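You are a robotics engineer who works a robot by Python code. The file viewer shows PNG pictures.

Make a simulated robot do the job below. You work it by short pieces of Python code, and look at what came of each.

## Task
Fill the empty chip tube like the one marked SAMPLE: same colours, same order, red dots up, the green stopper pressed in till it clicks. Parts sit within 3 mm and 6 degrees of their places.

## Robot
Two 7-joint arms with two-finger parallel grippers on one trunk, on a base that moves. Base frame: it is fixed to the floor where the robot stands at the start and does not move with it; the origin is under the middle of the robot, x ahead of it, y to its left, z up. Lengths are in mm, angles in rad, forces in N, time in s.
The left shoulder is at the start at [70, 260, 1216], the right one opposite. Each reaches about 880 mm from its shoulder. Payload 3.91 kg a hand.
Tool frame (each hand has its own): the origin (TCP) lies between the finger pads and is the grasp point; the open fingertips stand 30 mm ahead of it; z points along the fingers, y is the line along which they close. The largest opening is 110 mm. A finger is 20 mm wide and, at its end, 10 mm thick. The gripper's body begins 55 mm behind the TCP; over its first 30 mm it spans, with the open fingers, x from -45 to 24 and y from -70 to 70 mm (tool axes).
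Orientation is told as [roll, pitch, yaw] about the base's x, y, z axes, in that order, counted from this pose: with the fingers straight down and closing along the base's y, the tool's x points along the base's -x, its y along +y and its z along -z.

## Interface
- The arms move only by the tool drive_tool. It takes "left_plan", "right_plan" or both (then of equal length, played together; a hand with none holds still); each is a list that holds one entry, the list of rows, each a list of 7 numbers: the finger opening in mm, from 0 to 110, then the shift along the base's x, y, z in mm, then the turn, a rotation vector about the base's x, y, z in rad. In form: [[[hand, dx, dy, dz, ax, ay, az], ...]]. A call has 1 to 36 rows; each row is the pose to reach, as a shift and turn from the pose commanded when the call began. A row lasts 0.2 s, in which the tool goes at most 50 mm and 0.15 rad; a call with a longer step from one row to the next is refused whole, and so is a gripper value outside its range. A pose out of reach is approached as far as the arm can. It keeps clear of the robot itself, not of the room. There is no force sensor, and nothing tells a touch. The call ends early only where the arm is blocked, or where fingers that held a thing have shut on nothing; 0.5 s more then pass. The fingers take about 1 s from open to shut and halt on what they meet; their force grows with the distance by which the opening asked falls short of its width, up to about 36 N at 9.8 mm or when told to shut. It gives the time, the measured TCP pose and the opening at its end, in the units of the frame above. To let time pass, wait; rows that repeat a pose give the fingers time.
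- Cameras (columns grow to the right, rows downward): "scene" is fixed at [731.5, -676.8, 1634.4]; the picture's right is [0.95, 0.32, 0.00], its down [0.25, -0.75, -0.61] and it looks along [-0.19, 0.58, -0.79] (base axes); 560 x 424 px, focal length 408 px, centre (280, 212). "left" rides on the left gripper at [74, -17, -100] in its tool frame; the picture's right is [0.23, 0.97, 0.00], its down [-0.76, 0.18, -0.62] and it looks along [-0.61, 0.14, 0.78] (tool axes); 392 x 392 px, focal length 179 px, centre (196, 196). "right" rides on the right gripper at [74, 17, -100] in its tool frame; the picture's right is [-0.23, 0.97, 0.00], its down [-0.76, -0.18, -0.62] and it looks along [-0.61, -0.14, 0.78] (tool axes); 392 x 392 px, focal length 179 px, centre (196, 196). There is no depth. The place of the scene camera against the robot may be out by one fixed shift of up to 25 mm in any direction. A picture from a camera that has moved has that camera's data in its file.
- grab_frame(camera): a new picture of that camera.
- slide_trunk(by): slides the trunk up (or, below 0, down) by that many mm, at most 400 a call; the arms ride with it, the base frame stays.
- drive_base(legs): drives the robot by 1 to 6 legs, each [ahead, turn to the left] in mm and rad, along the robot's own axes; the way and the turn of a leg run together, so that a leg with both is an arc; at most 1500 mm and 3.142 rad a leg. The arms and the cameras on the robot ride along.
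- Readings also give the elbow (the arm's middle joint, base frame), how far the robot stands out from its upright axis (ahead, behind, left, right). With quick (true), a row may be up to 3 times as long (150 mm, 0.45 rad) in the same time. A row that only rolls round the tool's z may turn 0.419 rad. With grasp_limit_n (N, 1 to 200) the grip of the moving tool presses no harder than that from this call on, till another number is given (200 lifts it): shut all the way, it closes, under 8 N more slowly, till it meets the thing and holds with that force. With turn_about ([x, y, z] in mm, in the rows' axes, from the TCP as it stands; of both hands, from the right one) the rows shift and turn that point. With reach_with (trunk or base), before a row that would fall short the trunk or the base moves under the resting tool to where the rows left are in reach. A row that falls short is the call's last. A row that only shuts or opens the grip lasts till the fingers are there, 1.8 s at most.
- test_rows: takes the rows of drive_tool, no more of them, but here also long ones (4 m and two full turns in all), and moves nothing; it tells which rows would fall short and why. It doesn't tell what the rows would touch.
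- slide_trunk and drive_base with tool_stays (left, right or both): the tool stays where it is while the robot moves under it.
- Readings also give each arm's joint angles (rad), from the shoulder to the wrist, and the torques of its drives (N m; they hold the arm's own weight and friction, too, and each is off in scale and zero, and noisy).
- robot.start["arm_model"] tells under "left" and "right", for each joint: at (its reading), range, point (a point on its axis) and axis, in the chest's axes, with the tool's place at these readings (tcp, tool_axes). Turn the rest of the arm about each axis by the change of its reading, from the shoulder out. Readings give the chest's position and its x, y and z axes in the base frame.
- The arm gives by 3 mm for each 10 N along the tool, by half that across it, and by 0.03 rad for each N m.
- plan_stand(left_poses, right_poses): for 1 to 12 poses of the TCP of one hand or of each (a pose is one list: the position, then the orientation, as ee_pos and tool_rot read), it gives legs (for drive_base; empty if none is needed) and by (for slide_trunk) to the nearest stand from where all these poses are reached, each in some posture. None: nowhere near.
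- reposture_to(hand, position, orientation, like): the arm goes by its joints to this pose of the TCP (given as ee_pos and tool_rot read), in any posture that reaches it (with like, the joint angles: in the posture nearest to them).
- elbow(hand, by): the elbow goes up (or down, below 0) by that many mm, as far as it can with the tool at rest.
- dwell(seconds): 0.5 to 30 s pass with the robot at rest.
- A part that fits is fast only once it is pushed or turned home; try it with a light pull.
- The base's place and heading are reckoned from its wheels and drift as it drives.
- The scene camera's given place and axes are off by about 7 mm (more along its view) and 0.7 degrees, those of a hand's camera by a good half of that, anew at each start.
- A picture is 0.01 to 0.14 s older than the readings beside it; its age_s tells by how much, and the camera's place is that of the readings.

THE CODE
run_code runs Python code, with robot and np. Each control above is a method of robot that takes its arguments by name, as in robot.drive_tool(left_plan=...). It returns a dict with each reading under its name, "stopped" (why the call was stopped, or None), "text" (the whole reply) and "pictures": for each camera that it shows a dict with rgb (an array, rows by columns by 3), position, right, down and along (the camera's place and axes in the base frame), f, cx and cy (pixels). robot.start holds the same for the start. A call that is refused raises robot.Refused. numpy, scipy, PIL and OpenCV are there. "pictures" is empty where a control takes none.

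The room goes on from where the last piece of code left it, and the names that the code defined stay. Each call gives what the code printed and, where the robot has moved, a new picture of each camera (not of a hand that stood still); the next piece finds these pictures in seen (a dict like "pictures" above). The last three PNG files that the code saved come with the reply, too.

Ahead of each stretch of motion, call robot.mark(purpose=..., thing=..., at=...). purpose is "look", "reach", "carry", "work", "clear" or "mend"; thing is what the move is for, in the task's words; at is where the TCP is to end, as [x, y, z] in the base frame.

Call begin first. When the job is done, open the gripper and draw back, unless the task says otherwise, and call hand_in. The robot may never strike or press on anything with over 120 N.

Request:
begin()

```text
The code runs in /workdir/runs/start0.
time_s: 0.0
left_ee_pos: [521.7, -1.7, 1246.0]
left_tool_rot: [0.0, 0.001, 0.002]
left_finger_gap: 109.8
left_joint angles: [2.588, -0.199, -2.436, 1.372, -0.567, 1.164, -2.971]
left_joint torques: [19.04, 6.72, 1.56, -6.4, -0.07, 0.11, -0.08]
left_elbow: [285.2, 166.7, 1517.3]
right_ee_pos: [388.6, -394.8, 1170.7]
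right_tool_rot: [0.0, -0.001, 0.001]
right_finger_gap: 110.0
right_joint angles: [-0.257, 2.384, 0.454, 2.175, -1.117, 0.661, 2.632]
right_joint torques: [9.57, 10.32, 4.9, -4.78, -0.12, -0.05, -0.1]
right_elbow: [166.3, -509.7, 1482.2]
trunk travel left (down, up): [-726.0, 214.0]
robot x, y, heading: [-2.2, 0.4, -0.001]
stands out: [567.0, 284.0, 327.0, 593.0]
chest position: [0.0, -0.3, 1216.0]
chest axes: [[1.0, 0.0, -0.0001], [0.0, 1.0, 0.0002], [0.0001, -0.0002, 1.0]]
at 0 s; pictures: scene, right, left
```

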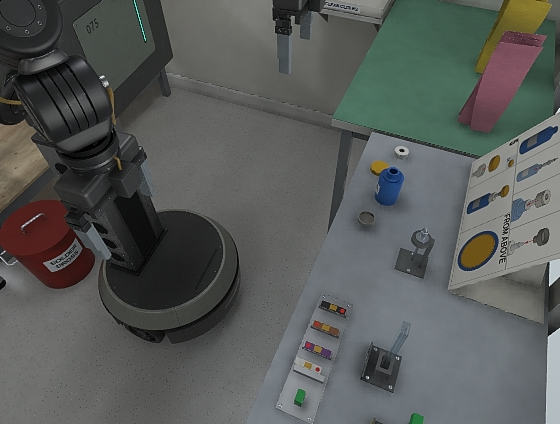

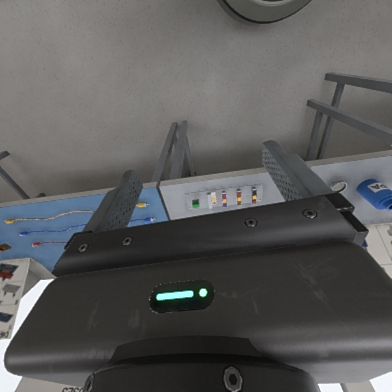

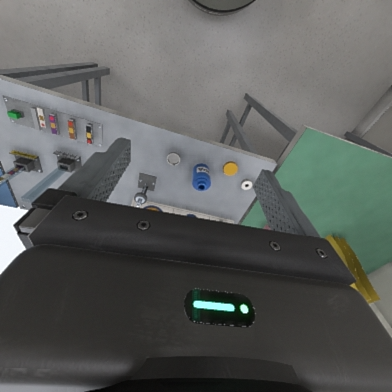

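```python
from PIL import Image
import cv2, json
st=robot.start
print(st.keys())
for k,p in st['pictures'].items():
    print(k,{a:(b if a!='rgb' else b.shape) for a,b in p.items()})
print(st['arm_model'])
def crop(p,box,s,name):
    im=Image.fromarray(np.asarray(p['rgb']).astype('uint8')).crop(box)
    im=im.resize((im.width*s,im.height*s),Image.BICUBIC); im.save(name)
crop(st['pictures']['scene'],(260,274,460,424),6,'a.png')
crop(st['pictures']['left'],(0,80,130,210),8,'b.png')
crop(st['pictures']['right'],(160,160,300,230),8,'c.png')
```

```text
dict_keys(['stopped', 'text', 'time_s', 'left_ee_pos', 'left_tool_rot', 'left_finger_gap', 'left_joint angles', 'left_joint torques', 'left_elbow', 'right_ee_pos', 'right_tool_rot', 'right_finger_gap', 'right_joint angles', 'right_joint torques', 'right_elbow', 'trunk travel left (down, up)', 'robot x, y, heading', 'stands out', 'chest position', 'chest axes', 'pictures', 'arm_model'])
scene {'position': array([ 731.5, -676.8, 1634.4]), 'right': array([0.9488, 0.316 , 0.    ]), 'down': array([ 0.25  , -0.7505, -0.6118]), 'along': array([-0.1933,  0.5804, -0.791 ]), 'f': 408.0, 'cx': 280.0, 'cy': 212.0, 'age_s': 0.087, 'rgb': (424, 560, 3)}
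right {'position': array([ 315.5, -377.7, 1271.4]), 'right': array([ 0.2294,  0.9733, -0.001 ]), 'down': array([ 0.761 , -0.1786,  0.6237]), 'along': array([ 0.6069, -0.1438, -0.7817]), 'f': 178.7, 'cx': 196.0, 'cy': 196.0, 'age_s': 0.101, 'rgb': (392, 392, 3)}
left {'position': array([ 447.6,  -19.4, 1345.9]), 'right': array([-2.267e-01,  9.740e-01,  9.000e-04]), 'down': array([0.7633, 0.1771, 0.6213]), 'along': array([ 0.6049,  0.1415, -0.7836]), 'f': 178.7, 'cx': 196.0, 'cy': 196.0, 'age_s': 0.096, 'rgb': (392, 392, 3)}
{'left': {'at': [2.58797, -0.19827, -2.43735, 1.37148, -0.56741, 1.16448, -2.97055], 'range': [[-1.15192, 2.96706], [-0.40143, 2.56563], [-2.56563, 2.56563], [0.03491, 2.51327], [-1.46608, 1.46608], [-2.00713, 2.00713], [-3.00197, 3.00197]], 'point': [[69.8, 188.0, 0.0], [69.8, 260.4, 0.0], [128.3, 238.1, 94.7], [282.9, 166.3, 299.9], [450.9, 10.7, 250.9], [521.0, -1.4, 220.2], [521.0, -1.4, 165.2]], 'axis': [[0.0, -1.0, 0.0002], [-0.8507, 0.0001, 0.5256], [-0.5153, 0.1968, -0.8341], [0.6297, 0.7471, -0.2128], [-0.3901, 0.0672, -0.9183], [0.1699, 0.9855, -0.0001], [0.0006, 0.0, 1.0]], 'slides': [False, False, False, False, False, False, False], 'tcp': [520.9, -1.4, 30.2], 'tool_axes': [[-1.0, -0.0003, 0.0006], [-0.0003, 1.0, 0.0], [-0.0006, 0.0, -1.0]]}, 'right': {'at': [-0.25744, 2.38325, 0.45466, 2.17381, -1.11701, 0.66096, 2.63196], 'range': [[-1.15192, 2.96706], [-0.40143, 2.56563], [-2.56563, 2.56563], [0.03491, 2.51327], [-1.46608, 1.46608], [-2.00713, 2.00713], [-3.00197, 3.00197]], 'point': [[69.8, -187.5, 0.1], [69.8, -259.9, 0.1], [90.8, -337.9, 79.9], [169.1, -510.2, 267.8], [346.8, -370.7, 206.6], [388.4, -394.0, 145.4], [388.4, -394.0, 90.4]], 'axis': [[0.0, -1.0, 0.0002], [-0.9671, 0.0001, 0.2544], [0.1847, -0.6876, 0.7022], [-0.2675, 0.6524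, 0.7091], [0.6885, -0.3855, 0.6143], [0.4886, 0.8725, -0.0002], [0.0004, -0.0004, -1.0]], 'slides': [False, False, False, False, False, False, False], 'tcp': [388.5, -394.1, -44.6], 'tool_axes': [[-1.0, 0.0009, -0.0004], [0.0009, 1.0, -0.0004], [0.0004, -0.0004, -1.0]]}}
at 0 s; pictures: a.png, b.png, c.png
```

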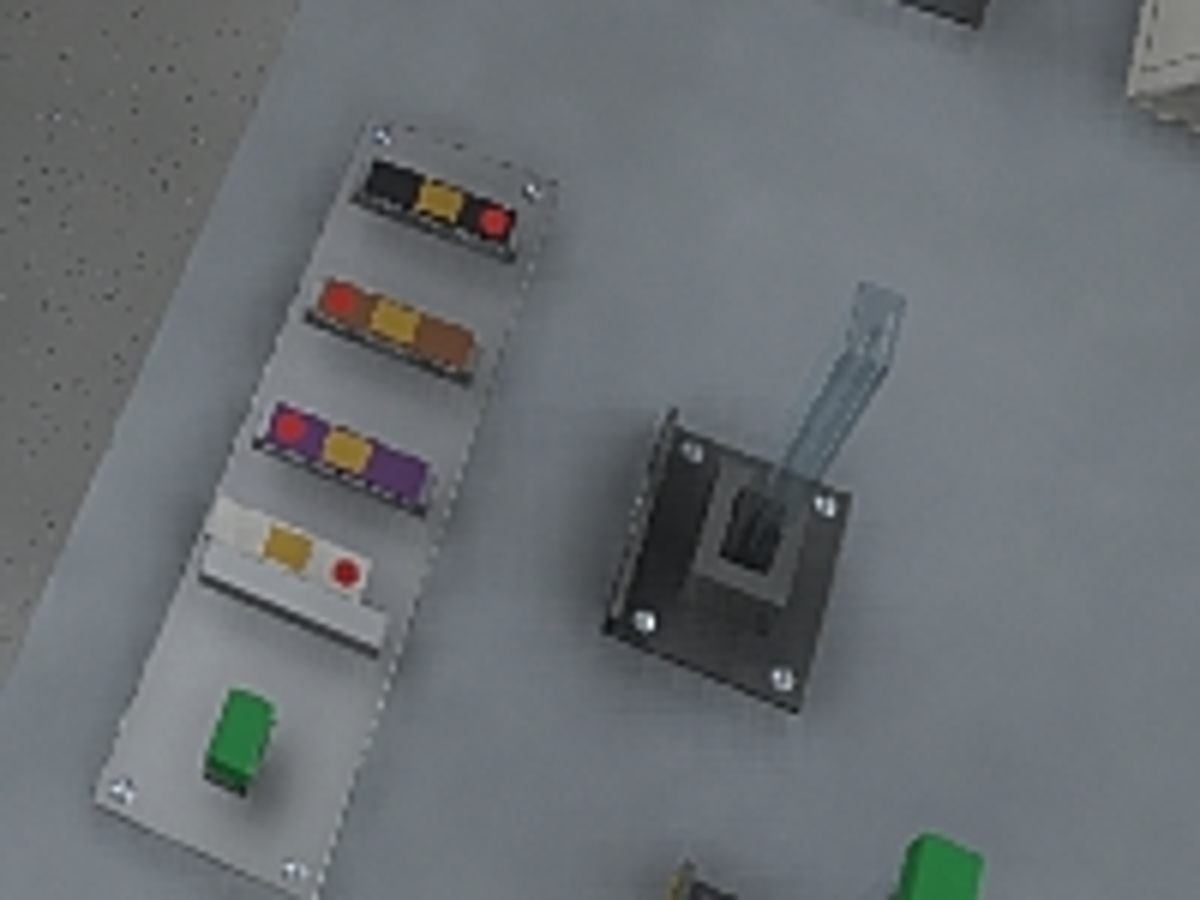

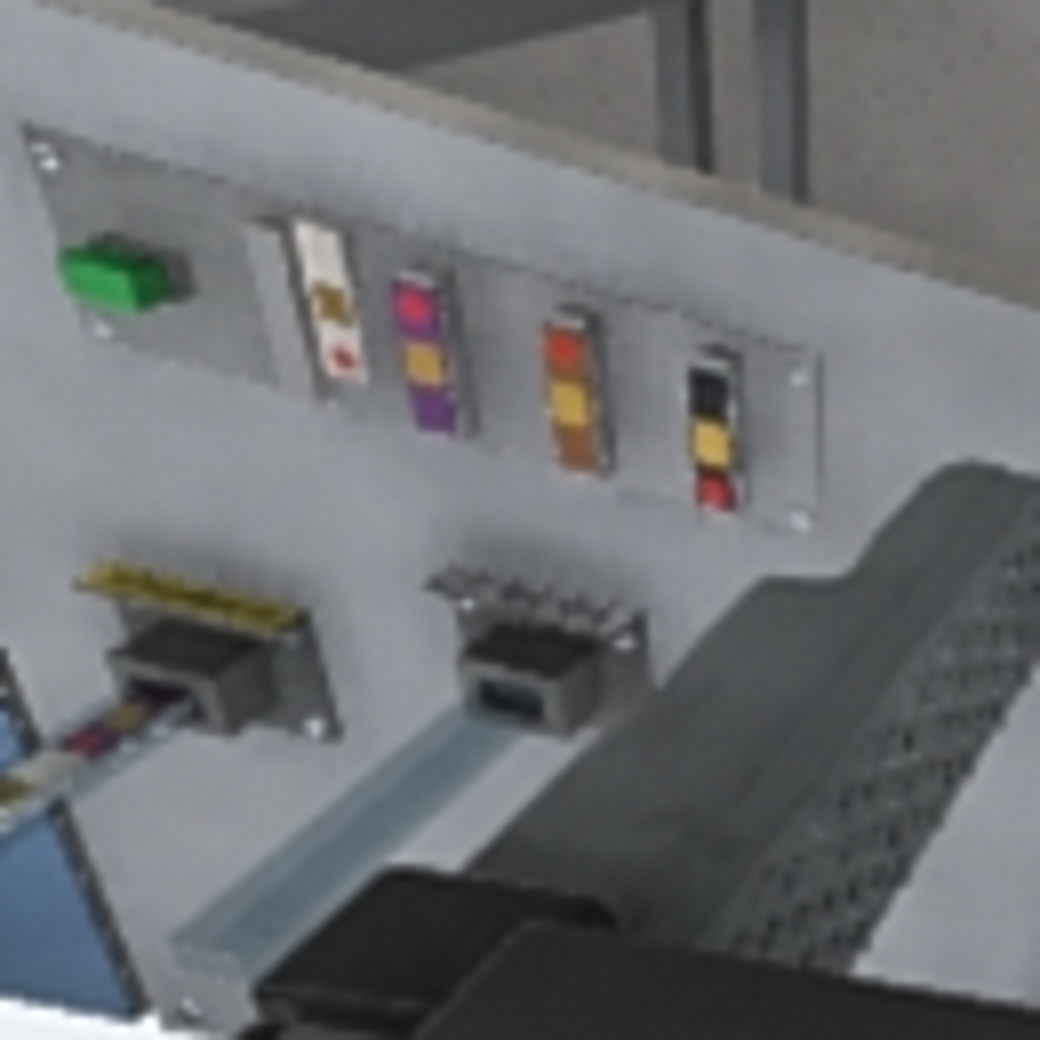

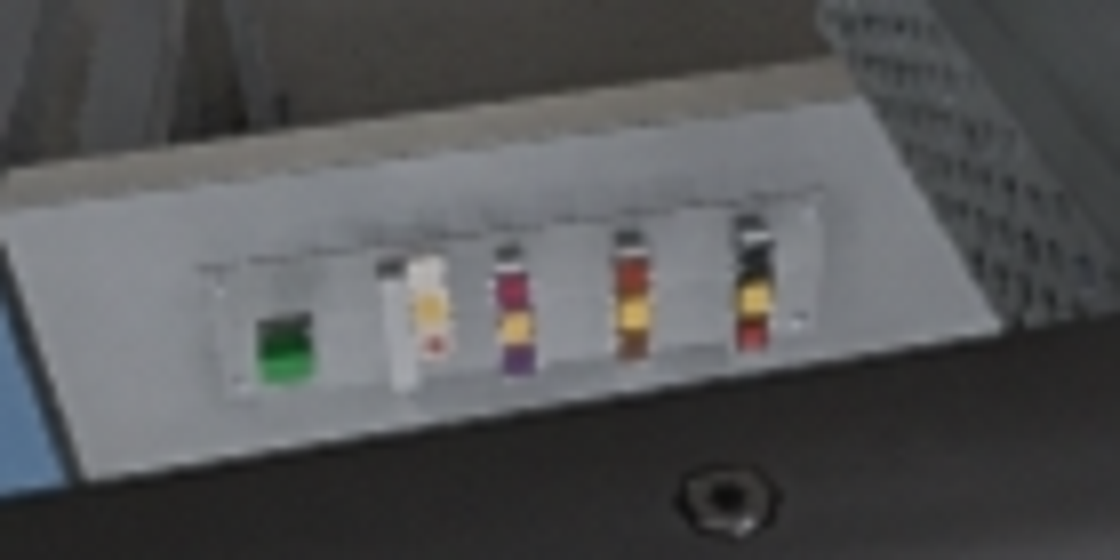

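```python
from scipy.spatial.transform import Rotation as Rot
from scipy.optimize import least_squares
np.set_printoptions(precision=3,suppress=True,linewidth=160)
def grab(cam,n=6):
    fr=[]
    for i in range(n):
        r=robot.grab_frame(camera=cam); p=r['pictures'][cam]; fr.append(np.asarray(p['rgb']).astype(float))
    q=dict(p); q['rgb']=np.mean(fr,0); q['std']=np.std(fr,0).mean(); q['read']={k:v for k,v in r.items() if k not in('pictures','text')}
    return q
def ray(p,u,v):
    d=p['along']+p['right']*(u-p['cx'])/p['f']+p['down']*(v-p['cy'])/p['f']
    return np.array(p['position'],float),d/np.linalg.norm(d)
def proj(p,X):
    d=np.asarray(X,float)-p['position']
    z=d@p['along']
    return np.stack([p['cx']+p['f']*(d@p['right'])/z,p['cy']+p['f']*(d@p['down'])/z],-1)
def tri(obs):
    A=np.zeros((3,3));b=np.zeros(3)
    for p,u,v in obs:
        o,d=ray(p,u,v);M=np.eye(3)-np.outer(d,d);A+=M;b+=M@o
    X=np.linalg.solve(A,b)
    return X,[np.round(proj(p,X)-[u,v],1) for p,u,v in obs]
def onz(p,u,v,z):
    o,d=ray(p,u,v);return o+d*(z-o[2])/d[2]
def crop(p,box,s,name,gain=1.0,gamma=1.0):
    a=np.clip(255*(np.asarray(p['rgb'],float)*gain/255)**gamma,0,255)
    im=Image.fromarray(a.astype('uint8')).crop(box)
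    im=im.resize((im.width*s,im.height*s),Image.BICUBIC); im.save(name); return im
S0=grab('scene');L0=grab('left');R0=grab('right')
print(S0['std'],L0['std'],R0['std'],S0['read'])
s=lambda x,y:(S0,260+x/6,274+y/6)
l=lambda x,y:(L0,x/8,80+y/8)
r=lambda x,y:(R0,160+x/8,160+y/8)
for n,o in dict(blackc=[s(440,201),l(711,443),r(755,299)],brownc=[s(395,321),l(569,403),r(634,315)],purc=[s(347,451),l(425,366),r(516,328)],whc=[s(288,548),l(331,304),r(430,309)],
  whdot=[s(346,572),l(343,359),r(435,346)],
  screw1=[s(381,136),l(799,376),r(808,212)],screw2=[s(532,190),l(800,519),r(797,321)],screw3=[s(121,791),l(46,156),r(219,286)],screw4=[s(293,872),l(101,329),r(241,384)],
  green=[s(243,730),l(100,280),r(287,365)],hs1=[s(692,452),l(625,638)],hs3=[s(644,622),l(467,602)]).items():
    print(n,tri(o), tri(o[1:])[0] if len(o)>2 else '')
crop(S0,(260,274,460,424),6,'a.png')
crop(L0,(0,80,130,210),8,'b.png')
crop(S0,(0,0,560,424),2,'c.png')
```

```text
0.662535080733416 4.638945847418269 1.508865964999183 {'stopped': None, 'taken': ''}
blackc (array([ 714.619, -283.553,  815.442]), [array([-3.1, -1.9]), array([1.8, 3.5]), array([-2.3, -0.6])]) [ 698.309 -279.74   834.534]
brownc (array([ 710.756, -332.156,  816.173]), [array([-3.1, -2. ]), array([1.9, 3.7]), array([-2.2, -0.7])]) [ 694.462 -326.536  835.466]
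purc (array([ 707.651, -380.483,  815.474]), [array([-2.7, -2.2]), array([2.1, 3.5]), array([-2.1, -0.6])]) [ 691.89  -372.942  834.72 ]
whc (array([ 697.086, -414.296,  805.718]), [array([-2.8, -2.4]), array([2.4, 3.8]), array([-2.2, -0.7])]) [ 680.722 -404.989  826.651]
whdot (array([ 717.346, -415.768,  805.897]), [array([-2.9, -2.4]), array([2.2, 3.8]), array([-2.2, -0.8])]) [ 699.896 -406.189  827.125]
screw1 (array([ 687.989, -257.057,  798.698]), [array([-2.7, -1.8]), array([1.4, 3.4]), array([-2.2, -0.7])]) [ 674.016 -254.326  816.911]
screw2 (array([ 746.012, -261.812,  799.132]), [array([-2.9, -1.4]), array([1.4, 3. ]), array([-1.9, -0.5])]) [ 730.316 -259.277  816.538]
screw3 (array([ 669.073, -499.84 ,  799.049]), [array([-1.9, -3. ]), array([2.8, 4.1]), array([-2.5, -0.9])]) [ 653.201 -485.343  822.526]
screw4 (array([ 727.549, -505.077,  797.618]), [array([-1.8, -2.8]), array([2.4, 3.1]), array([-2.2, -0.6])]) [ 710.592 -491.351  819.174]
green (array([ 699.698, -477.048,  821.966]), [array([-2.9, -2.7]), array([3. , 4.2]), array([-2.3, -0.7])]) [ 681.84  -464.154  844.13 ]
hs1 (array([ 819.467, -342.722,  793.764]), [array([-3.7,  1.1]), array([1.1, 2.2])]) 
hs3 (array([ 815.037, -403.422,  795.077]), [array([-3.5,  0.9]), array([1.2, 2.1])])
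at 0 s; pictures: a.png, b.png, c.png
```

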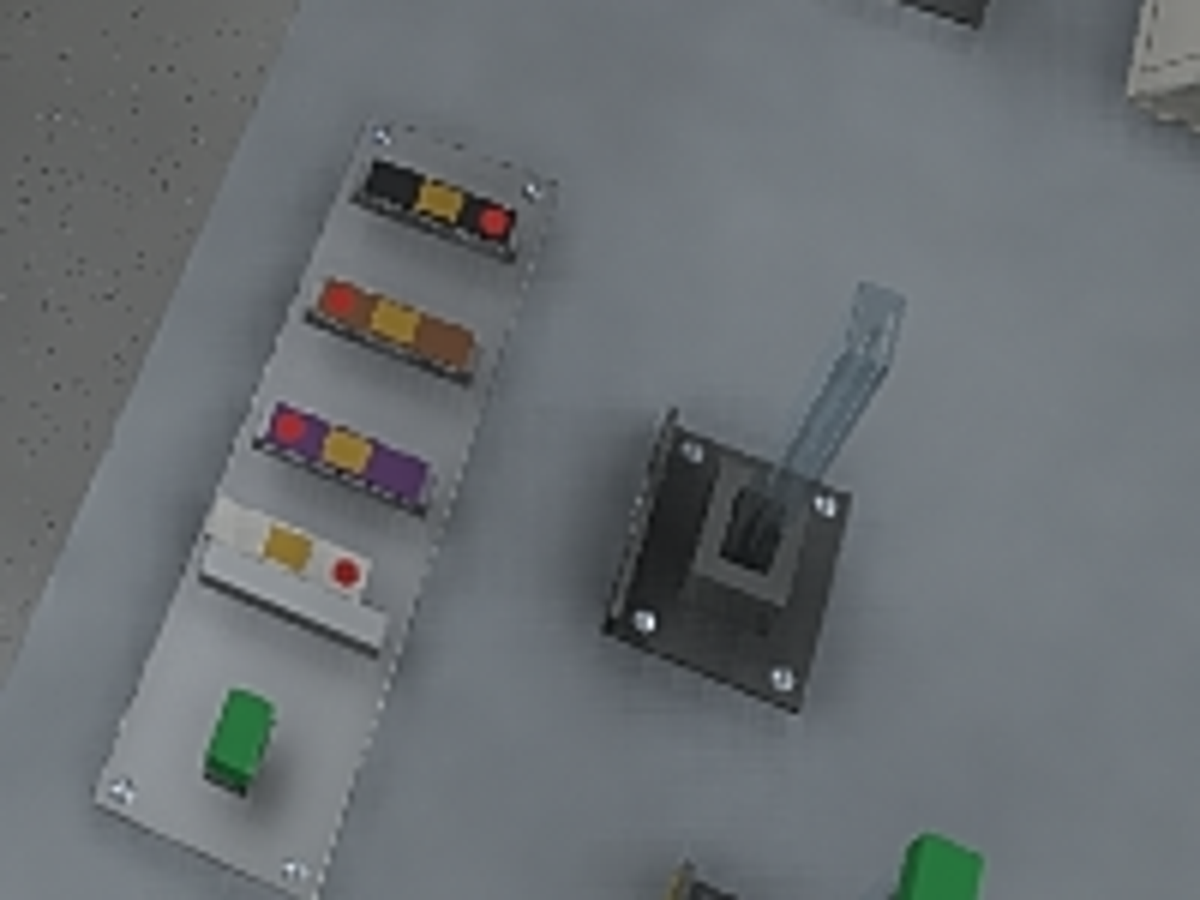

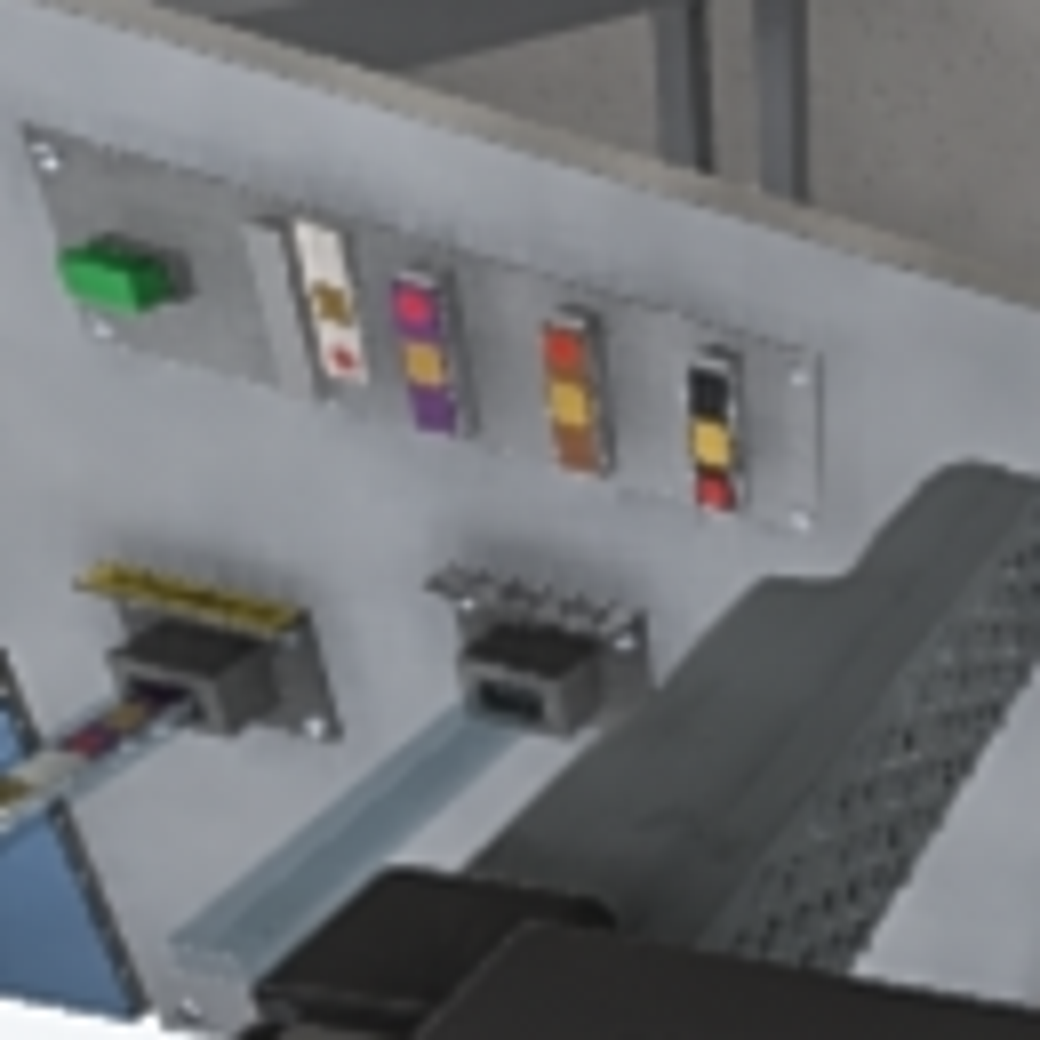

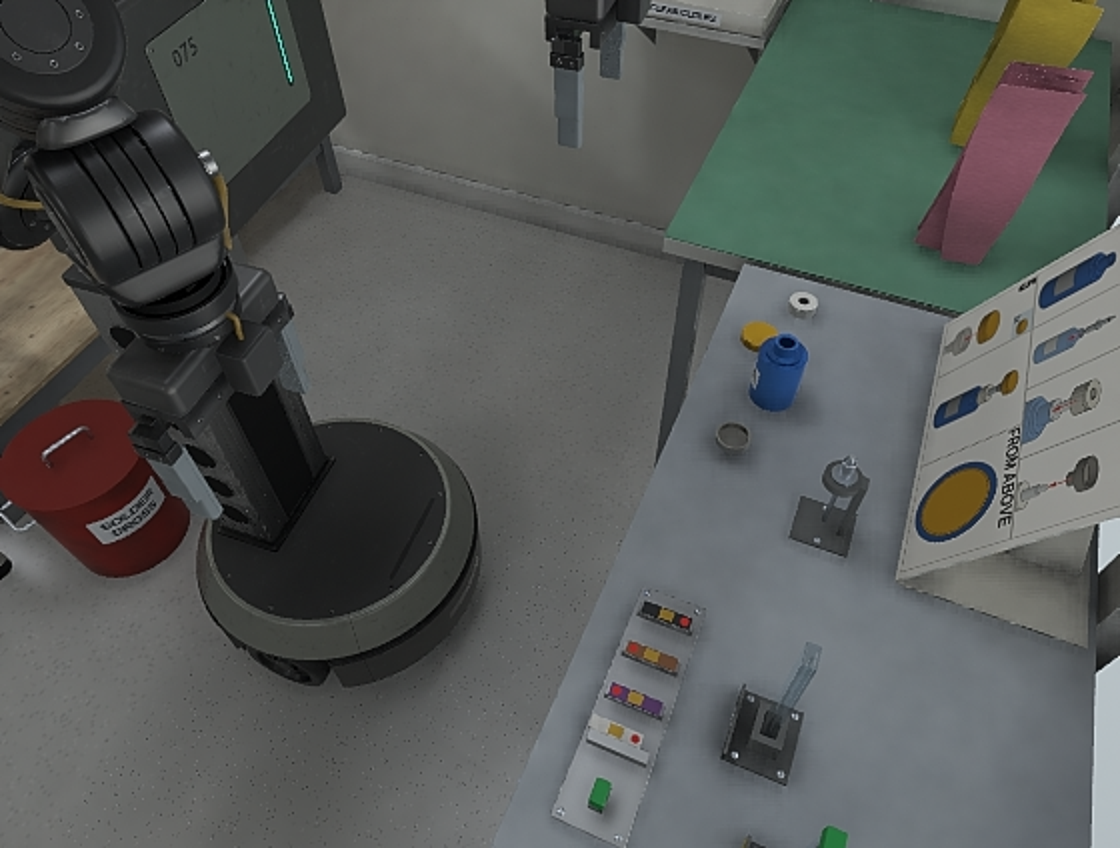

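```python
R00=np.diag([-1.,1,-1])
def Rt(rpy): return Rot.from_euler('xyz',rpy).as_matrix()@R00
def rpy(R): return Rot.from_matrix(R@R00.T).as_euler('xyz')
AM=st['arm_model']
def fk(h,q,full=False):
    m=AM[h];R=np.eye(3);t=np.zeros(3);pts=[]
    for i in range(7):
        a=np.array(m['axis'][i]);a/=np.linalg.norm(a);p=np.array(m['point'][i])
        pts.append(R@p+t)
        Ri=Rot.from_rotvec(a*(q[i]-m['at'][i])).as_matrix()
        t=R@(p-Ri@p)+t;R=R@Ri
    T=R@np.array(m['tcp'])+t;RR=R@np.array(m['tool_axes']).T
    return (T,RR,np.array(pts)) if full else (T,RR)
def ik(h,P,R,q0,chest,w=1.0):
    rg=np.array(AM[h]['range']);mid=rg.mean(1);half=(rg[:,1]-rg[:,0])/2
    def f(q):
        T,RR=fk(h,q)
        return np.r_[T+chest-P,300*Rot.from_matrix(RR@R.T).as_rotvec(),w*(q-q0),2*((q-mid)/half)**5]
    s=least_squares(f,np.clip(q0,rg[:,0]+1e-3,rg[:,1]-1e-3),bounds=(rg[:,0],rg[:,1]))
    return s.x,np.linalg.norm(s.fun[:6])
print(tri([s(880,312),l(215,955)]))
print(onz(S0,260+752/6,274+527/6,825))
poses={'pur':[665,-372,850,0,-0.52,-0.08],'ins':[812,-368,1040,0,1.05,np.pi-0.08],'whend':[681,-405,850,0,0,np.pi/2-0.08],'whend2':[681,-405,850,0,0,-np.pi/2-0.08],'wh180':[695,-405,850,0,0,np.pi-0.08],'blk':[725,-280,850,0,-0.52,np.pi-0.08],'stop':[682,-465,860,0,0,np.pi-0.08],'press':[830,-368,1030,0,0,np.pi-0.08],'ins0':[808,-368,1030,0,1.56,np.pi-0.08]}
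print(robot.plan_stand(right_poses=[list(map(float,v)) for v in poses.values()]))
q0=np.array(st['right_joint angles'])
for fw in (100,160,220):
    print(fw)
    for n,v in poses.items():
        qq=q0.copy(); qq[6]=(2.63-v[5]+np.pi)%(2*np.pi)-np.pi
        q,e=ik('right',np.array(v[:3],float),Rt(v[3:]),qq,np.array([fw,0,1216.]))
        print('  ',n,q,round(e,1))
crop(L0,(0,140,70,220),12,'b.png')
crop(S0,(370,310,430,390),12,'a.png')
crop(S0,(20,110,180,280),6,'c.png',gain=1.8)
```

```text
(array([ 837.31 , -371.286,  995.   ]), [array([-5.4,  2. ]), array([1.9, 3.3])])
[ 845.825 -368.9    825.   ]
{'stopped': None, 'text': 'legs: [[225.0, 0.0]]\nby: 0.0', 'legs': [[225.0, 0.0]], 'by': 0.0, 'pictures': {}}
100
   pur [-1.152  2.566  0.231  1.915 -0.215 -0.426  2.707] 22.7
   ins [-1.092  2.456  0.596  1.734 -0.295 -0.635 -0.653] 0.0
   whend [-1.152  2.566  0.323  1.598 -0.495  0.295  1.066] 45.0
   whend2 [-1.152  2.566  0.323  1.598 -0.495  0.295 -2.075] 45.0
   wh180 [-1.152  2.566  0.332  1.572 -0.497  0.31  -0.514] 52.8
   blk [-1.152  2.566  0.58   1.595 -0.751  0.63  -0.441] 171.8
   stop [-1.152  2.566  0.198  1.481 -0.413  0.402 -0.564] 31.4
   press [-1.152  2.566  0.889  1.186 -1.082  0.442 -0.838] 88.4
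   ins0 [-1.152  2.566  0.177  1.785  0.689 -1.057 -1.07 ] 38.5
160
   pur [-1.152  2.566  0.148  2.079 -0.148 -0.6    2.708] 9.9
   ins [-1.007  2.38   0.531  1.965 -0.304 -0.774 -0.64 ] 0.0
   whend [-1.152  2.566  0.276  1.722 -0.474  0.208  1.112] 14.7
   whend2 [-1.152  2.566  0.276  1.721 -0.475  0.208 -2.029] 14.7
   wh180 [-1.152  2.566  0.288  1.69  -0.481  0.232 -0.47 ] 21.2
   blk [-1.152  2.566  0.566  1.682 -0.76   0.611 -0.404] 137.8
   stop [-1.152  2.545  0.164  1.598 -0.405  0.318 -0.548] 0.2
   press [-1.152  2.566  0.925  1.24  -1.192  0.437 -0.832] 44.8
   ins0 [-1.152  2.566  0.044  1.938  1.069 -1.117 -1.359] 39.3
220
   pur [-1.152  2.566  0.027  2.246 -0.008 -0.77   2.641] 7.7
   ins [-0.933  2.301  0.47   2.175 -0.316 -0.909 -0.642] 0.0
   whend [-1.152  2.473  0.321  1.891 -0.556  0.055  1.114] 0.1
   whend2 [-1.152  2.474  0.32   1.891 -0.556  0.056 -2.027] 0.1
   wh180 [-1.152  2.522  0.282  1.844 -0.504  0.1   -0.445] 0.1
   blk [-1.152  2.566  0.546  1.784 -0.754  0.577 -0.355] 107.3
   stop [-1.105  2.349  0.295  1.806 -0.608  0.13  -0.629] 0.0
   press [-1.152  2.566  0.959  1.314 -1.292  0.429 -0.799] 2.4
   ins0 [-1.152  2.507 -0.048  2.111  1.429 -1.049 -1.718] 54.8
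at 0 s; pictures: scene, b.png, a.png, c.png
```

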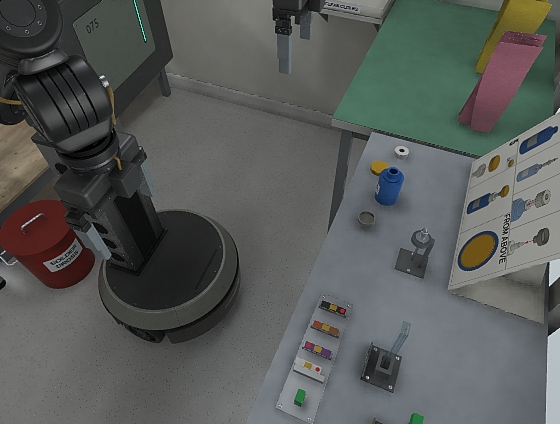

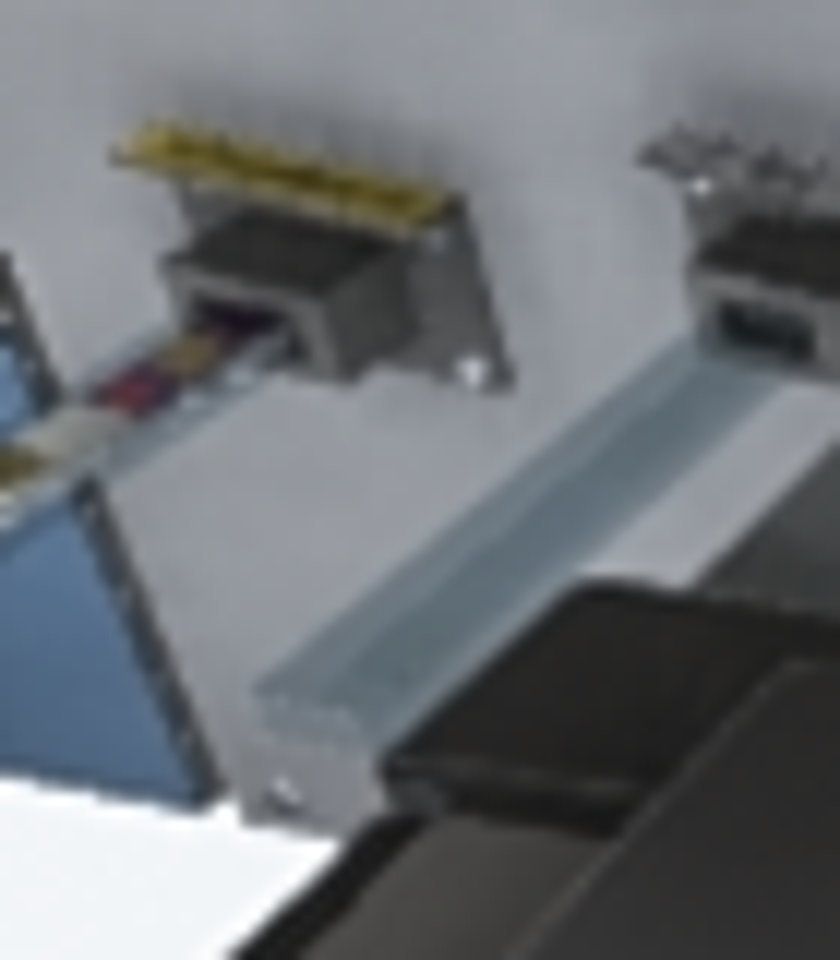

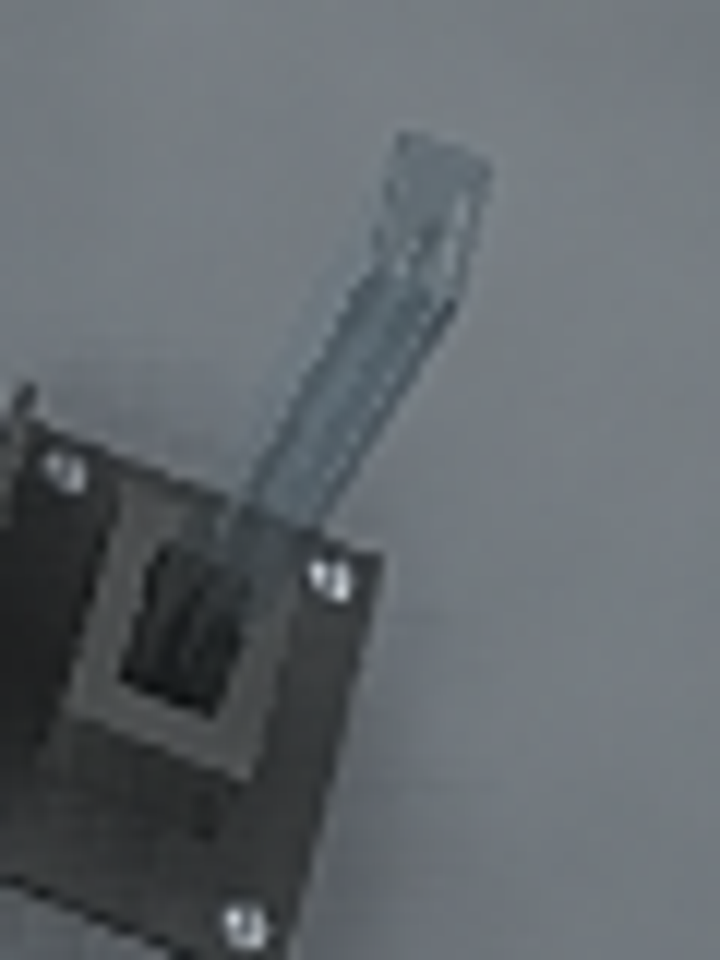

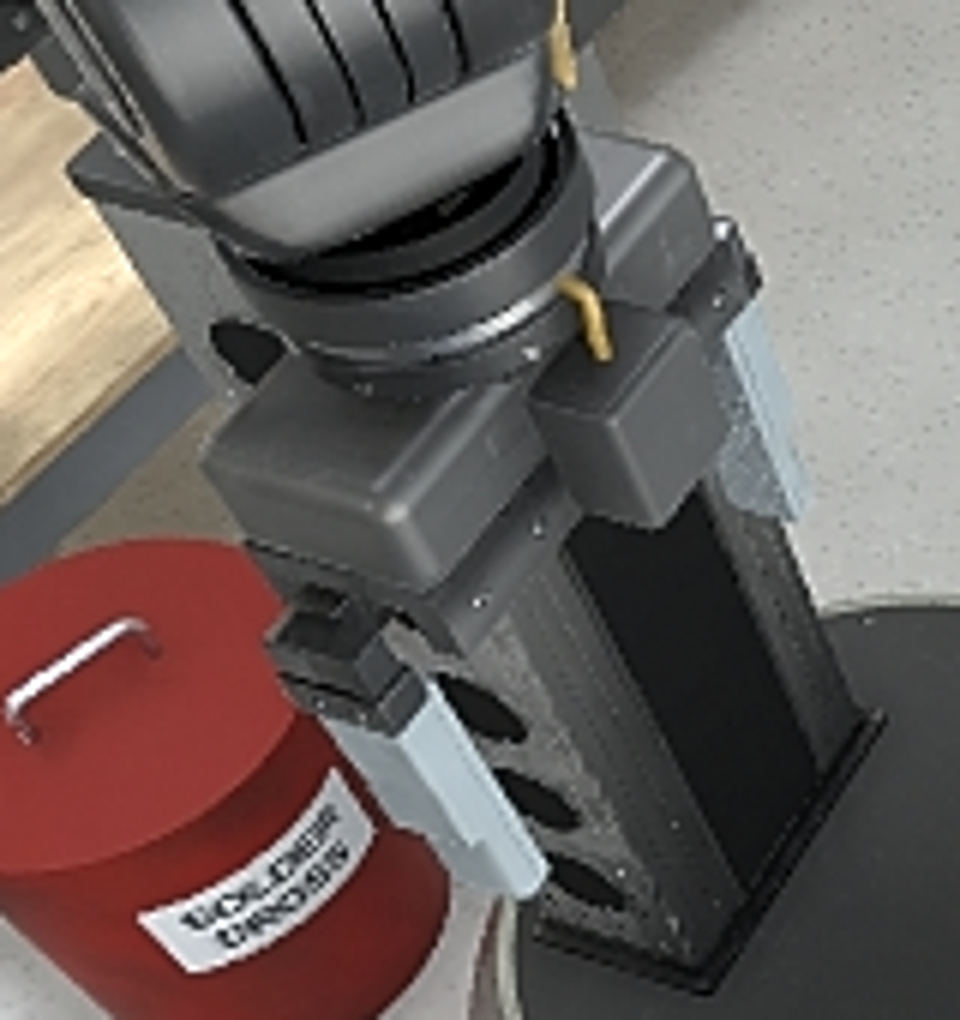

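```python
for fw,hz in ((240,1100),(240,1030),(280,1100),(280,1030),(280,960)):
    print(fw,hz)
    for n,v in poses.items():
        qq=q0.copy(); qq[6]=(2.63-v[5]+np.pi)%(2*np.pi)-np.pi
        q,e=ik('right',np.array(v[:3],float),Rt(v[3:]),qq,np.array([fw,0,hz*1.]),w=0.3)
        print('  ',n,q,round(e,1),fk('right',q,True)[2][3]+[fw,0,hz])
# table edge, legs, board
for u,v in ((372,133),(250,420)): print('edge',onz(S0,u,v,790))
for u,v in ((160,185),(270,171)): print('edgeR',onz(R0,u,v,812))
print('board',onz(S0,449,289,790),onz(S0,474,158,790),'stand',onz(S0,411,262,795),'bottle',onz(S0,386,198,790))
```

```text
240 1100
   pur [-0.812  2.33   0.281  2.473 -0.617 -0.649  2.856] 0.1 [ 523.811 -528.57  1261.921]
   ins [-0.669  2.232  0.694  2.265 -0.83  -0.676 -0.372] 0.0 [ 482.411 -546.299 1279.974]
   whend [-0.868  2.309  0.49   2.07  -0.914  0.168  1.122] 0.0 [ 530.172 -529.844 1250.89 ]
   whend2 [-0.868  2.311  0.488  2.07  -0.912  0.169 -2.019] 0.0 [ 530.348 -529.513 1251.224]
   wh180 [-0.892  2.328  0.508  2.018 -0.914  0.192 -0.467] 0.0 [ 537.712 -524.443 1249.244]
   blk [-1.152  2.566  0.836  1.724 -1.166  0.709 -0.445] 45.7 [ 619.672 -446.657 1215.299]
   stop [-0.769  2.235  0.364  1.969 -0.925  0.237 -0.64 ] 0.0 [ 498.938 -551.053 1253.815]
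   press [-0.936  2.566  0.969  1.335 -1.466  0.553 -0.857] 8.7 [ 586.972 -444.482 1282.521]
   ins0 [-1.152  2.202  0.356  2.343  1.466 -1.049 -2.277] 8.2 [ 533.652 -558.982 1167.992]
240 1030
   pur [-0.521  2.428  0.174  2.513 -0.592 -0.439  2.917] 0.3 [ 480.355 -503.597 1266.095]
   ins [-0.545  2.237  0.797  2.212 -0.968 -0.479 -0.346] 0.0 [ 458.667 -543.548 1233.955]
   whend [-0.704  2.299  0.542  2.081 -1.046  0.321  1.116] 0.0 [ 500.704 -531.736 1214.037]
   whend2 [-0.703  2.3    0.54   2.081 -1.044  0.321 -2.025] 0.0 [ 500.809 -531.454 1214.346]
   wh180 [-0.735  2.317  0.562  2.027 -1.049  0.336 -0.478] 0.0 [ 509.668 -526.529 1212.128]
   blk [-1.152  2.566  1.043  1.649 -1.466  0.76  -0.557] 31.5 [ 619.463 -443.463 1150.866]
   stop [-0.597  2.253  0.379  1.971 -1.046  0.378 -0.657] 0.0 [ 472.772 -546.442 1218.53 ]
   press [-0.786  2.566  0.904  1.354 -1.466  0.643 -0.873] 32.6 [ 557.35  -445.475 1250.222]
   ins0 [-0.765  2.1    0.377  2.374  0.661 -1.164 -1.66 ] 0.1 [ 469.722 -580.802 1155.074]
280 1100
   pur [-0.759  2.566 -0.16   2.513 -0.047 -0.694  2.646] 18.6 [ 588.548 -470.107 1307.415]
   ins [-0.574  2.221  0.629  2.406 -0.889 -0.713 -0.262] 0.0 [ 503.176 -549.926 1291.24 ]
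   whend [-0.801  2.257  0.436  2.212 -0.919  0.101  1.17 ] 0.0 [ 548.847 -544.259 1254.022]
   whend2 [-0.801  2.258  0.435  2.212 -0.918  0.101 -1.971] 0.0 [ 548.992 -544.075 1254.173]
   wh180 [-0.825  2.275  0.456  2.163 -0.917  0.124 -0.417] 0.0 [ 556.337 -539.348 1253.145]
   blk [-1.152  2.566  0.832  1.817 -1.148  0.692 -0.371] 24.1 [ 659.668 -446.72  1215.208]
   stop [-0.669  2.174  0.287  2.106 -0.94   0.174 -0.61 ] 0.0 [ 510.628 -566.634 1255.727]
   press [-0.771  2.563  0.743  1.564 -1.261  0.646 -0.682] 0.1 [ 594.934 -449.286 1319.679]
   ins0 [-0.906  2.394  0.537  2.499 -1.179 -1.663  0.304] 0.1 [ 593.145 -505.533 1257.003]
280 1030
   pur [-0.45   2.566 -0.123  2.513 -0.26  -0.393  2.766] 30.5 [ 514.493 -469.145 1300.77 ]
   ins [-0.421  2.227  0.719  2.351 -1.001 -0.482 -0.244] 0.0 [ 472.189 -547.147 1246.167]
   whend [-0.61   2.251  0.478  2.228 -1.041  0.28   1.177] 0.0 [ 515.133 -545.04  1218.601]
   whend2 [-0.61   2.252  0.478  2.228 -1.04   0.28  -1.964] 0.0 [ 515.247 -544.908 1218.7  ]
   wh180 [-0.644  2.267  0.502  2.177 -1.043  0.294 -0.415] 0.0 [ 524.166 -540.624 1217.084]
   blk [-1.152  2.566  1.057  1.743 -1.466  0.768 -0.479] 7.2 [ 659.416 -443.275 1151.269]
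   stop [-0.471  2.208  0.281  2.112 -1.041  0.339 -0.614] 0.0 [ 481.77  -558.827 1223.488]
   press [-0.714  2.566  0.849  1.457 -1.466  0.695 -0.824] 11.9 [ 581.435 -446.399 1266.187]
   ins0 [-1.089  1.857  0.862  2.503  0.533 -1.221 -1.873] 0.6 [ 473.756 -616.326 1072.163]
280 960
   pur [-0.173  2.566 -0.04   2.513 -0.44  -0.119  2.857] 25.8 [ 434.763 -467.001 1266.795]
   ins [-0.299  2.256  0.783  2.242 -1.056 -0.271 -0.289] 0.0 [ 446.452 -539.06  1198.644]
   whend [-0.432  2.293  0.485  2.193 -1.114  0.475  1.146] 0.0 [ 484.061 -534.152 1185.784]
   whend2 [-0.432  2.294  0.485  2.192 -1.113  0.476 -1.995] 0.0 [ 484.154 -534.011 1185.899]
   wh180 [-0.472  2.308  0.509  2.142 -1.119  0.481 -0.447] 0.0 [ 494.747 -529.962 1184.221]
   blk [-0.969  2.566  0.998  1.781 -1.466  0.903 -0.487] 19.4 [ 632.683 -444.065 1133.975]
   stop [-0.315  2.279  0.276  2.069 -1.112  0.518 -0.654] 0.0 [ 456.386 -541.702 1191.184]
   press [-0.579  2.566  0.803  1.453 -1.466  0.769 -0.852] 42.9 [ 548.298 -447.205 1224.088]
   ins0 [-0.328  2.178  0.488  2.474 -0.588 -1.086 -0.511] 0.0 [ 449.243 -562.379 1166.961]
edge [696.644 323.831 790.   ]
edge [ 627.672 -543.156  790.   ]
edgeR [ 603.415 -561.979  812.   ]
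edgeR [ 630.143 -227.504  812.   ]
board [ 961.486 -146.148  790.   ] [998.792 310.262 790.   ] stand [ 869.119 -105.015  795.   ] bottle [780.435  77.945 790.   ]
at 0 s; pictures: none, as the robot has not moved
```

```python
robot.mark(purpose="reach",thing="purple chip",at=[629,-395,1101])
r1=robot.drive_base(legs=[[240,0]]);print(r1['stopped'])
last=robot.slide_trunk(by=-70);print(last['text'])
```

```text
None
time_s: 3.3
left_ee_pos: [759.6, -1.6, 1177.3]
left_tool_rot: [0.0, 0.002, 0.002]
left_finger_gap: 109.8
left_joint angles: [2.588, -0.197, -2.435, 1.37, -0.576, 1.166, -2.976]
left_joint torques: [19.28, 7.26, 1.77, -5.78, -0.1, 0.06, -0.01]
left_elbow: [522.5, 166.4, 1446.5]
right_ee_pos: [627.2, -394.5, 1100.5]
right_tool_rot: [0.0, -0.001, 0.001]
right_finger_gap: 110.0
right_joint angles: [-0.257, 2.384, 0.457, 2.173, -1.121, 0.663, 2.63]
right_joint torques: [9.23, 9.88, 4.91, -4.51, -0.04, -0.12, -0.05]
right_elbow: [407.6, -512.4, 1414.3]
trunk travel left (down, up): [-656.0, 284.0]
robot x, y, heading: [238.8, -0.5, -0.001]
stands out: [566.0, 284.0, 327.0, 592.0]
chest position: [239.0, -1.2, 1145.9]
chest axes: [[1.0, 0.0007, 0.0], [-0.0007, 1.0, 0.0001], [0.0, -0.0001, 1.0]]
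at 3 s; pictures: scene, right, left
```

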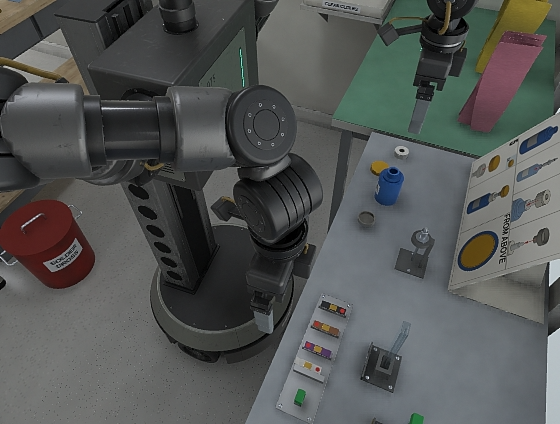

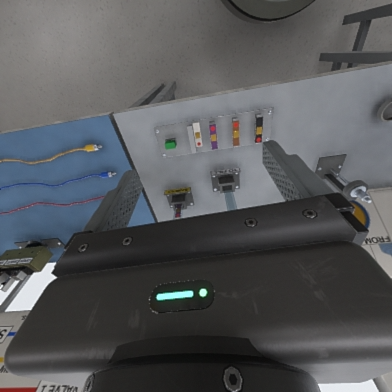

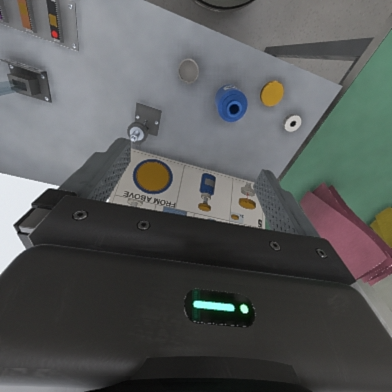

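```python
def state(r,h='right'): return np.array(r[h+'_ee_pos'],float),Rt(r[h+'_tool_rot'])
def snap(cam,n=4):
    p=grab(cam,n); p['last']={k:v for k,v in last.items() if k not in('pictures','text')}
    if cam!='scene': p['T'],p['R']=state(last,cam)
    return p
R1=snap('right');L1=snap('left');S1=snap('scene')
CMD={h:list(state(last,h))+[110.] for h in('left','right')}
from scipy.spatial.transform import Slerp, RotationSpline
from scipy.interpolate import PchipInterpolator
def mkrows(h,way,vmax=35,wmax=0.12,n=None,ease=True):
    """way: list of (P,R,gap) absolute; flowing path through them"""
    P0,Rc,g0=CMD[h]
    Ps=[P0]+[np.array(w[0],float) for w in way];Rs=[Rc]+[w[1] for w in way];gs=[g0]+[w[2] for w in way]
    d=[max(np.linalg.norm(Ps[i+1]-Ps[i])/vmax,Rot.from_matrix(Rs[i+1]@Rs[i].T).magnitude()/wmax,1e-3) for i in range(len(way))]
    t=np.r_[0,np.cumsum(d)]
    fp=PchipInterpolator(t,np.array(Ps));sl=Slerp(t,Rot.from_matrix(np.array(Rs)))
    if n is None: n=int(np.ceil(t[-1]))+(1 if ease and t[-1]>1.5 else 0)
    w=np.ones(n)
    if ease and n>=3: w[0]=w[-1]=0.5
    ts=np.minimum(np.cumsum(w)/w.sum()*t[-1],t[-1])
    return [[float(np.interp(x,t,gs))]+list(map(float,fp(x)-P0))+list(map(float,(sl(x)*Rot.from_matrix(Rc).inv()).as_rotvec())) for x in ts]
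def show(r,h='right'):
    print('stopped:',r['stopped'],'t',r['time_s'],h,r[h+'_ee_pos'],r[h+'_tool_rot'],'gap',r[h+'_finger_gap'],'\n q',r[h+'_joint angles'],'tau',r[h+'_joint torques'],'chest',r['chest position'],'\n err',state(r,h)[0]-CMD[h][0],Rot.from_matrix(state(r,h)[1]@CMD[h][1].T).as_rotvec())
def go(h,way,vmax=35,wmax=0.12,n=None,**kw):
    global last
    rows=mkrows(h,way,vmax,wmax,n)
    last=robot.drive_tool(**{h+'_plan':[rows]},**kw)
    CMD[h]=[np.array(way[-1][0],float),way[-1][1],way[-1][2]]
    show(last,h)
    if last['stopped']: print(last['text'])
    return last
def test(h,way,**kw):
    rows=mkrows(h,way,**kw); r=robot.test_rows(**{h+'_plan':[rows]}); print(len(rows),'rows:',r['text']); return r
way=[([640,-355,1030],Rt([0,-0.52,-0.08]),60)]
test('right',way)
crop(R1,(140,90,300,220),7,'a.png')
crop(L1,(0,0,110,120),8,'b.png')
```

```text
6 rows: right hand would fall short: row 5, 6 (row 5: joint 2, 4 at its end (1 is at the shoulder); short by 9.0 mm and 0.052 rad; the last pose is in reach with the trunk moved by -100.0 mm; with reach_with the robot looks for a place from which the rows are in reach)
at 3 s; pictures: scene, a.png, b.png
```

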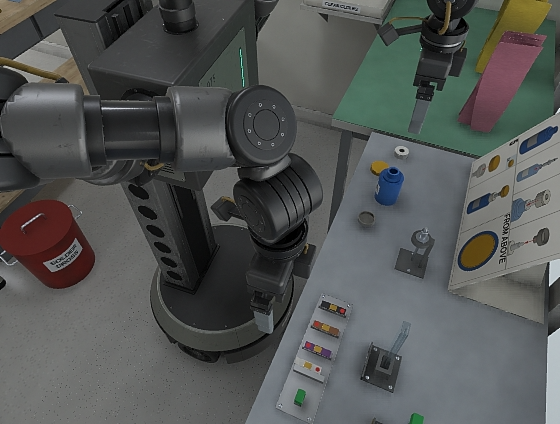

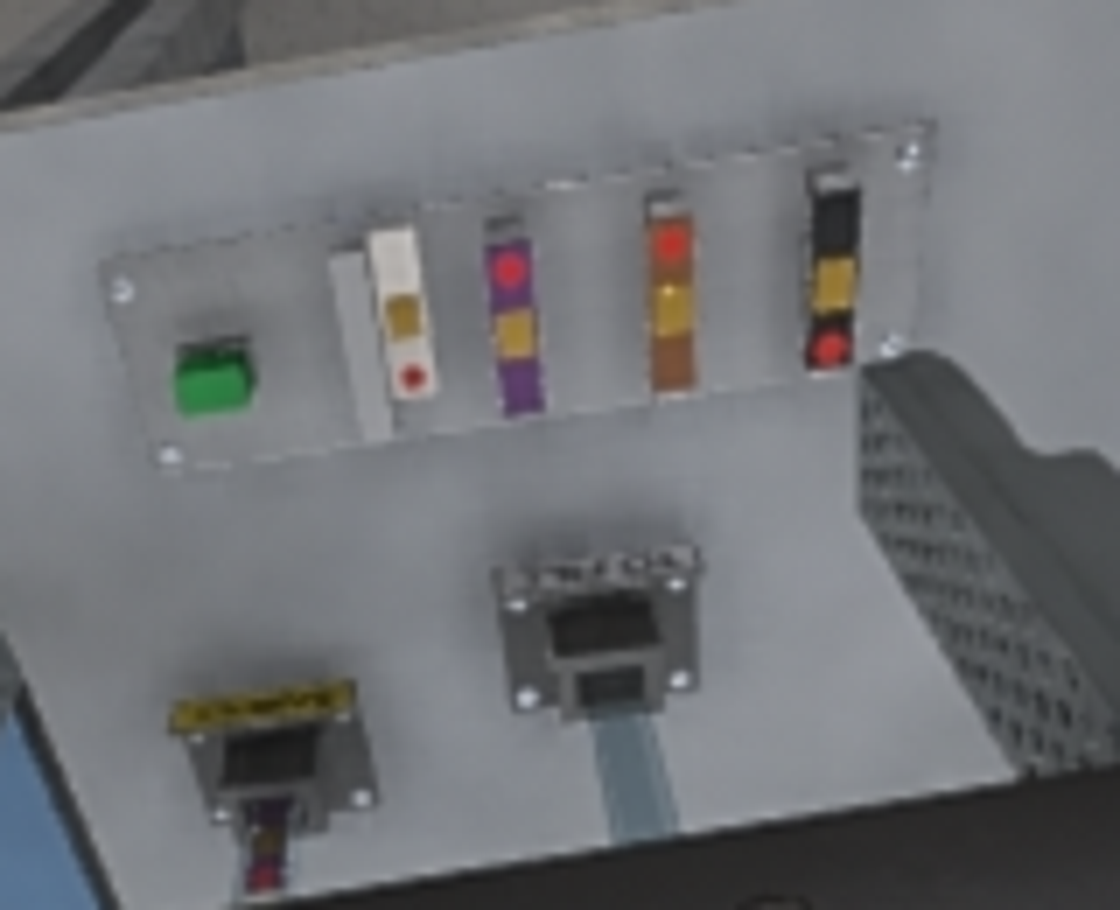

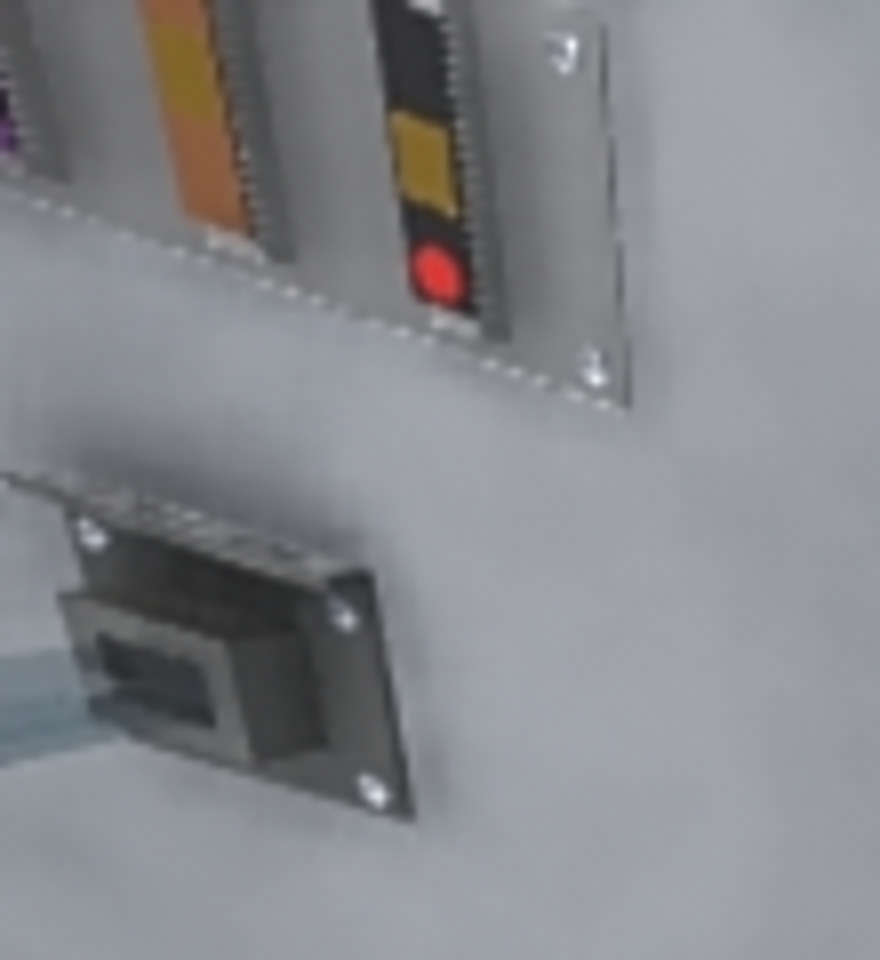

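```python
way=[([668,-365,1010],Rt([0,-0.50,-0.08]),56)]
t=test('right',way)
if 'short' not in t['text']:
    robot.mark(purpose="reach",thing="purple chip",at=way[0][0])
    go('right',way)
    R2=snap('right');S2=snap('scene')
    crop(R2,(80,0,300,230),5,'a.png')
```

```text
6 rows: every row is in reach
stopped: None t 5.0 right [667.7, -364.0, 1009.8] [-0.001, -0.499, -0.08] gap 55.7 
 q [-0.449, 2.334, 0.424, 2.503, -0.867, -0.22, 3.011] tau [10.64, 9.32, 4.6, -3.22, -0.01, -0.45, -0.13] chest [238.9, -0.8, 1145.6] 
 err [-0.3  1.  -0.2] [-0.001  0.001 -0.   ]
at 5 s; pictures: scene, right, a.png
```

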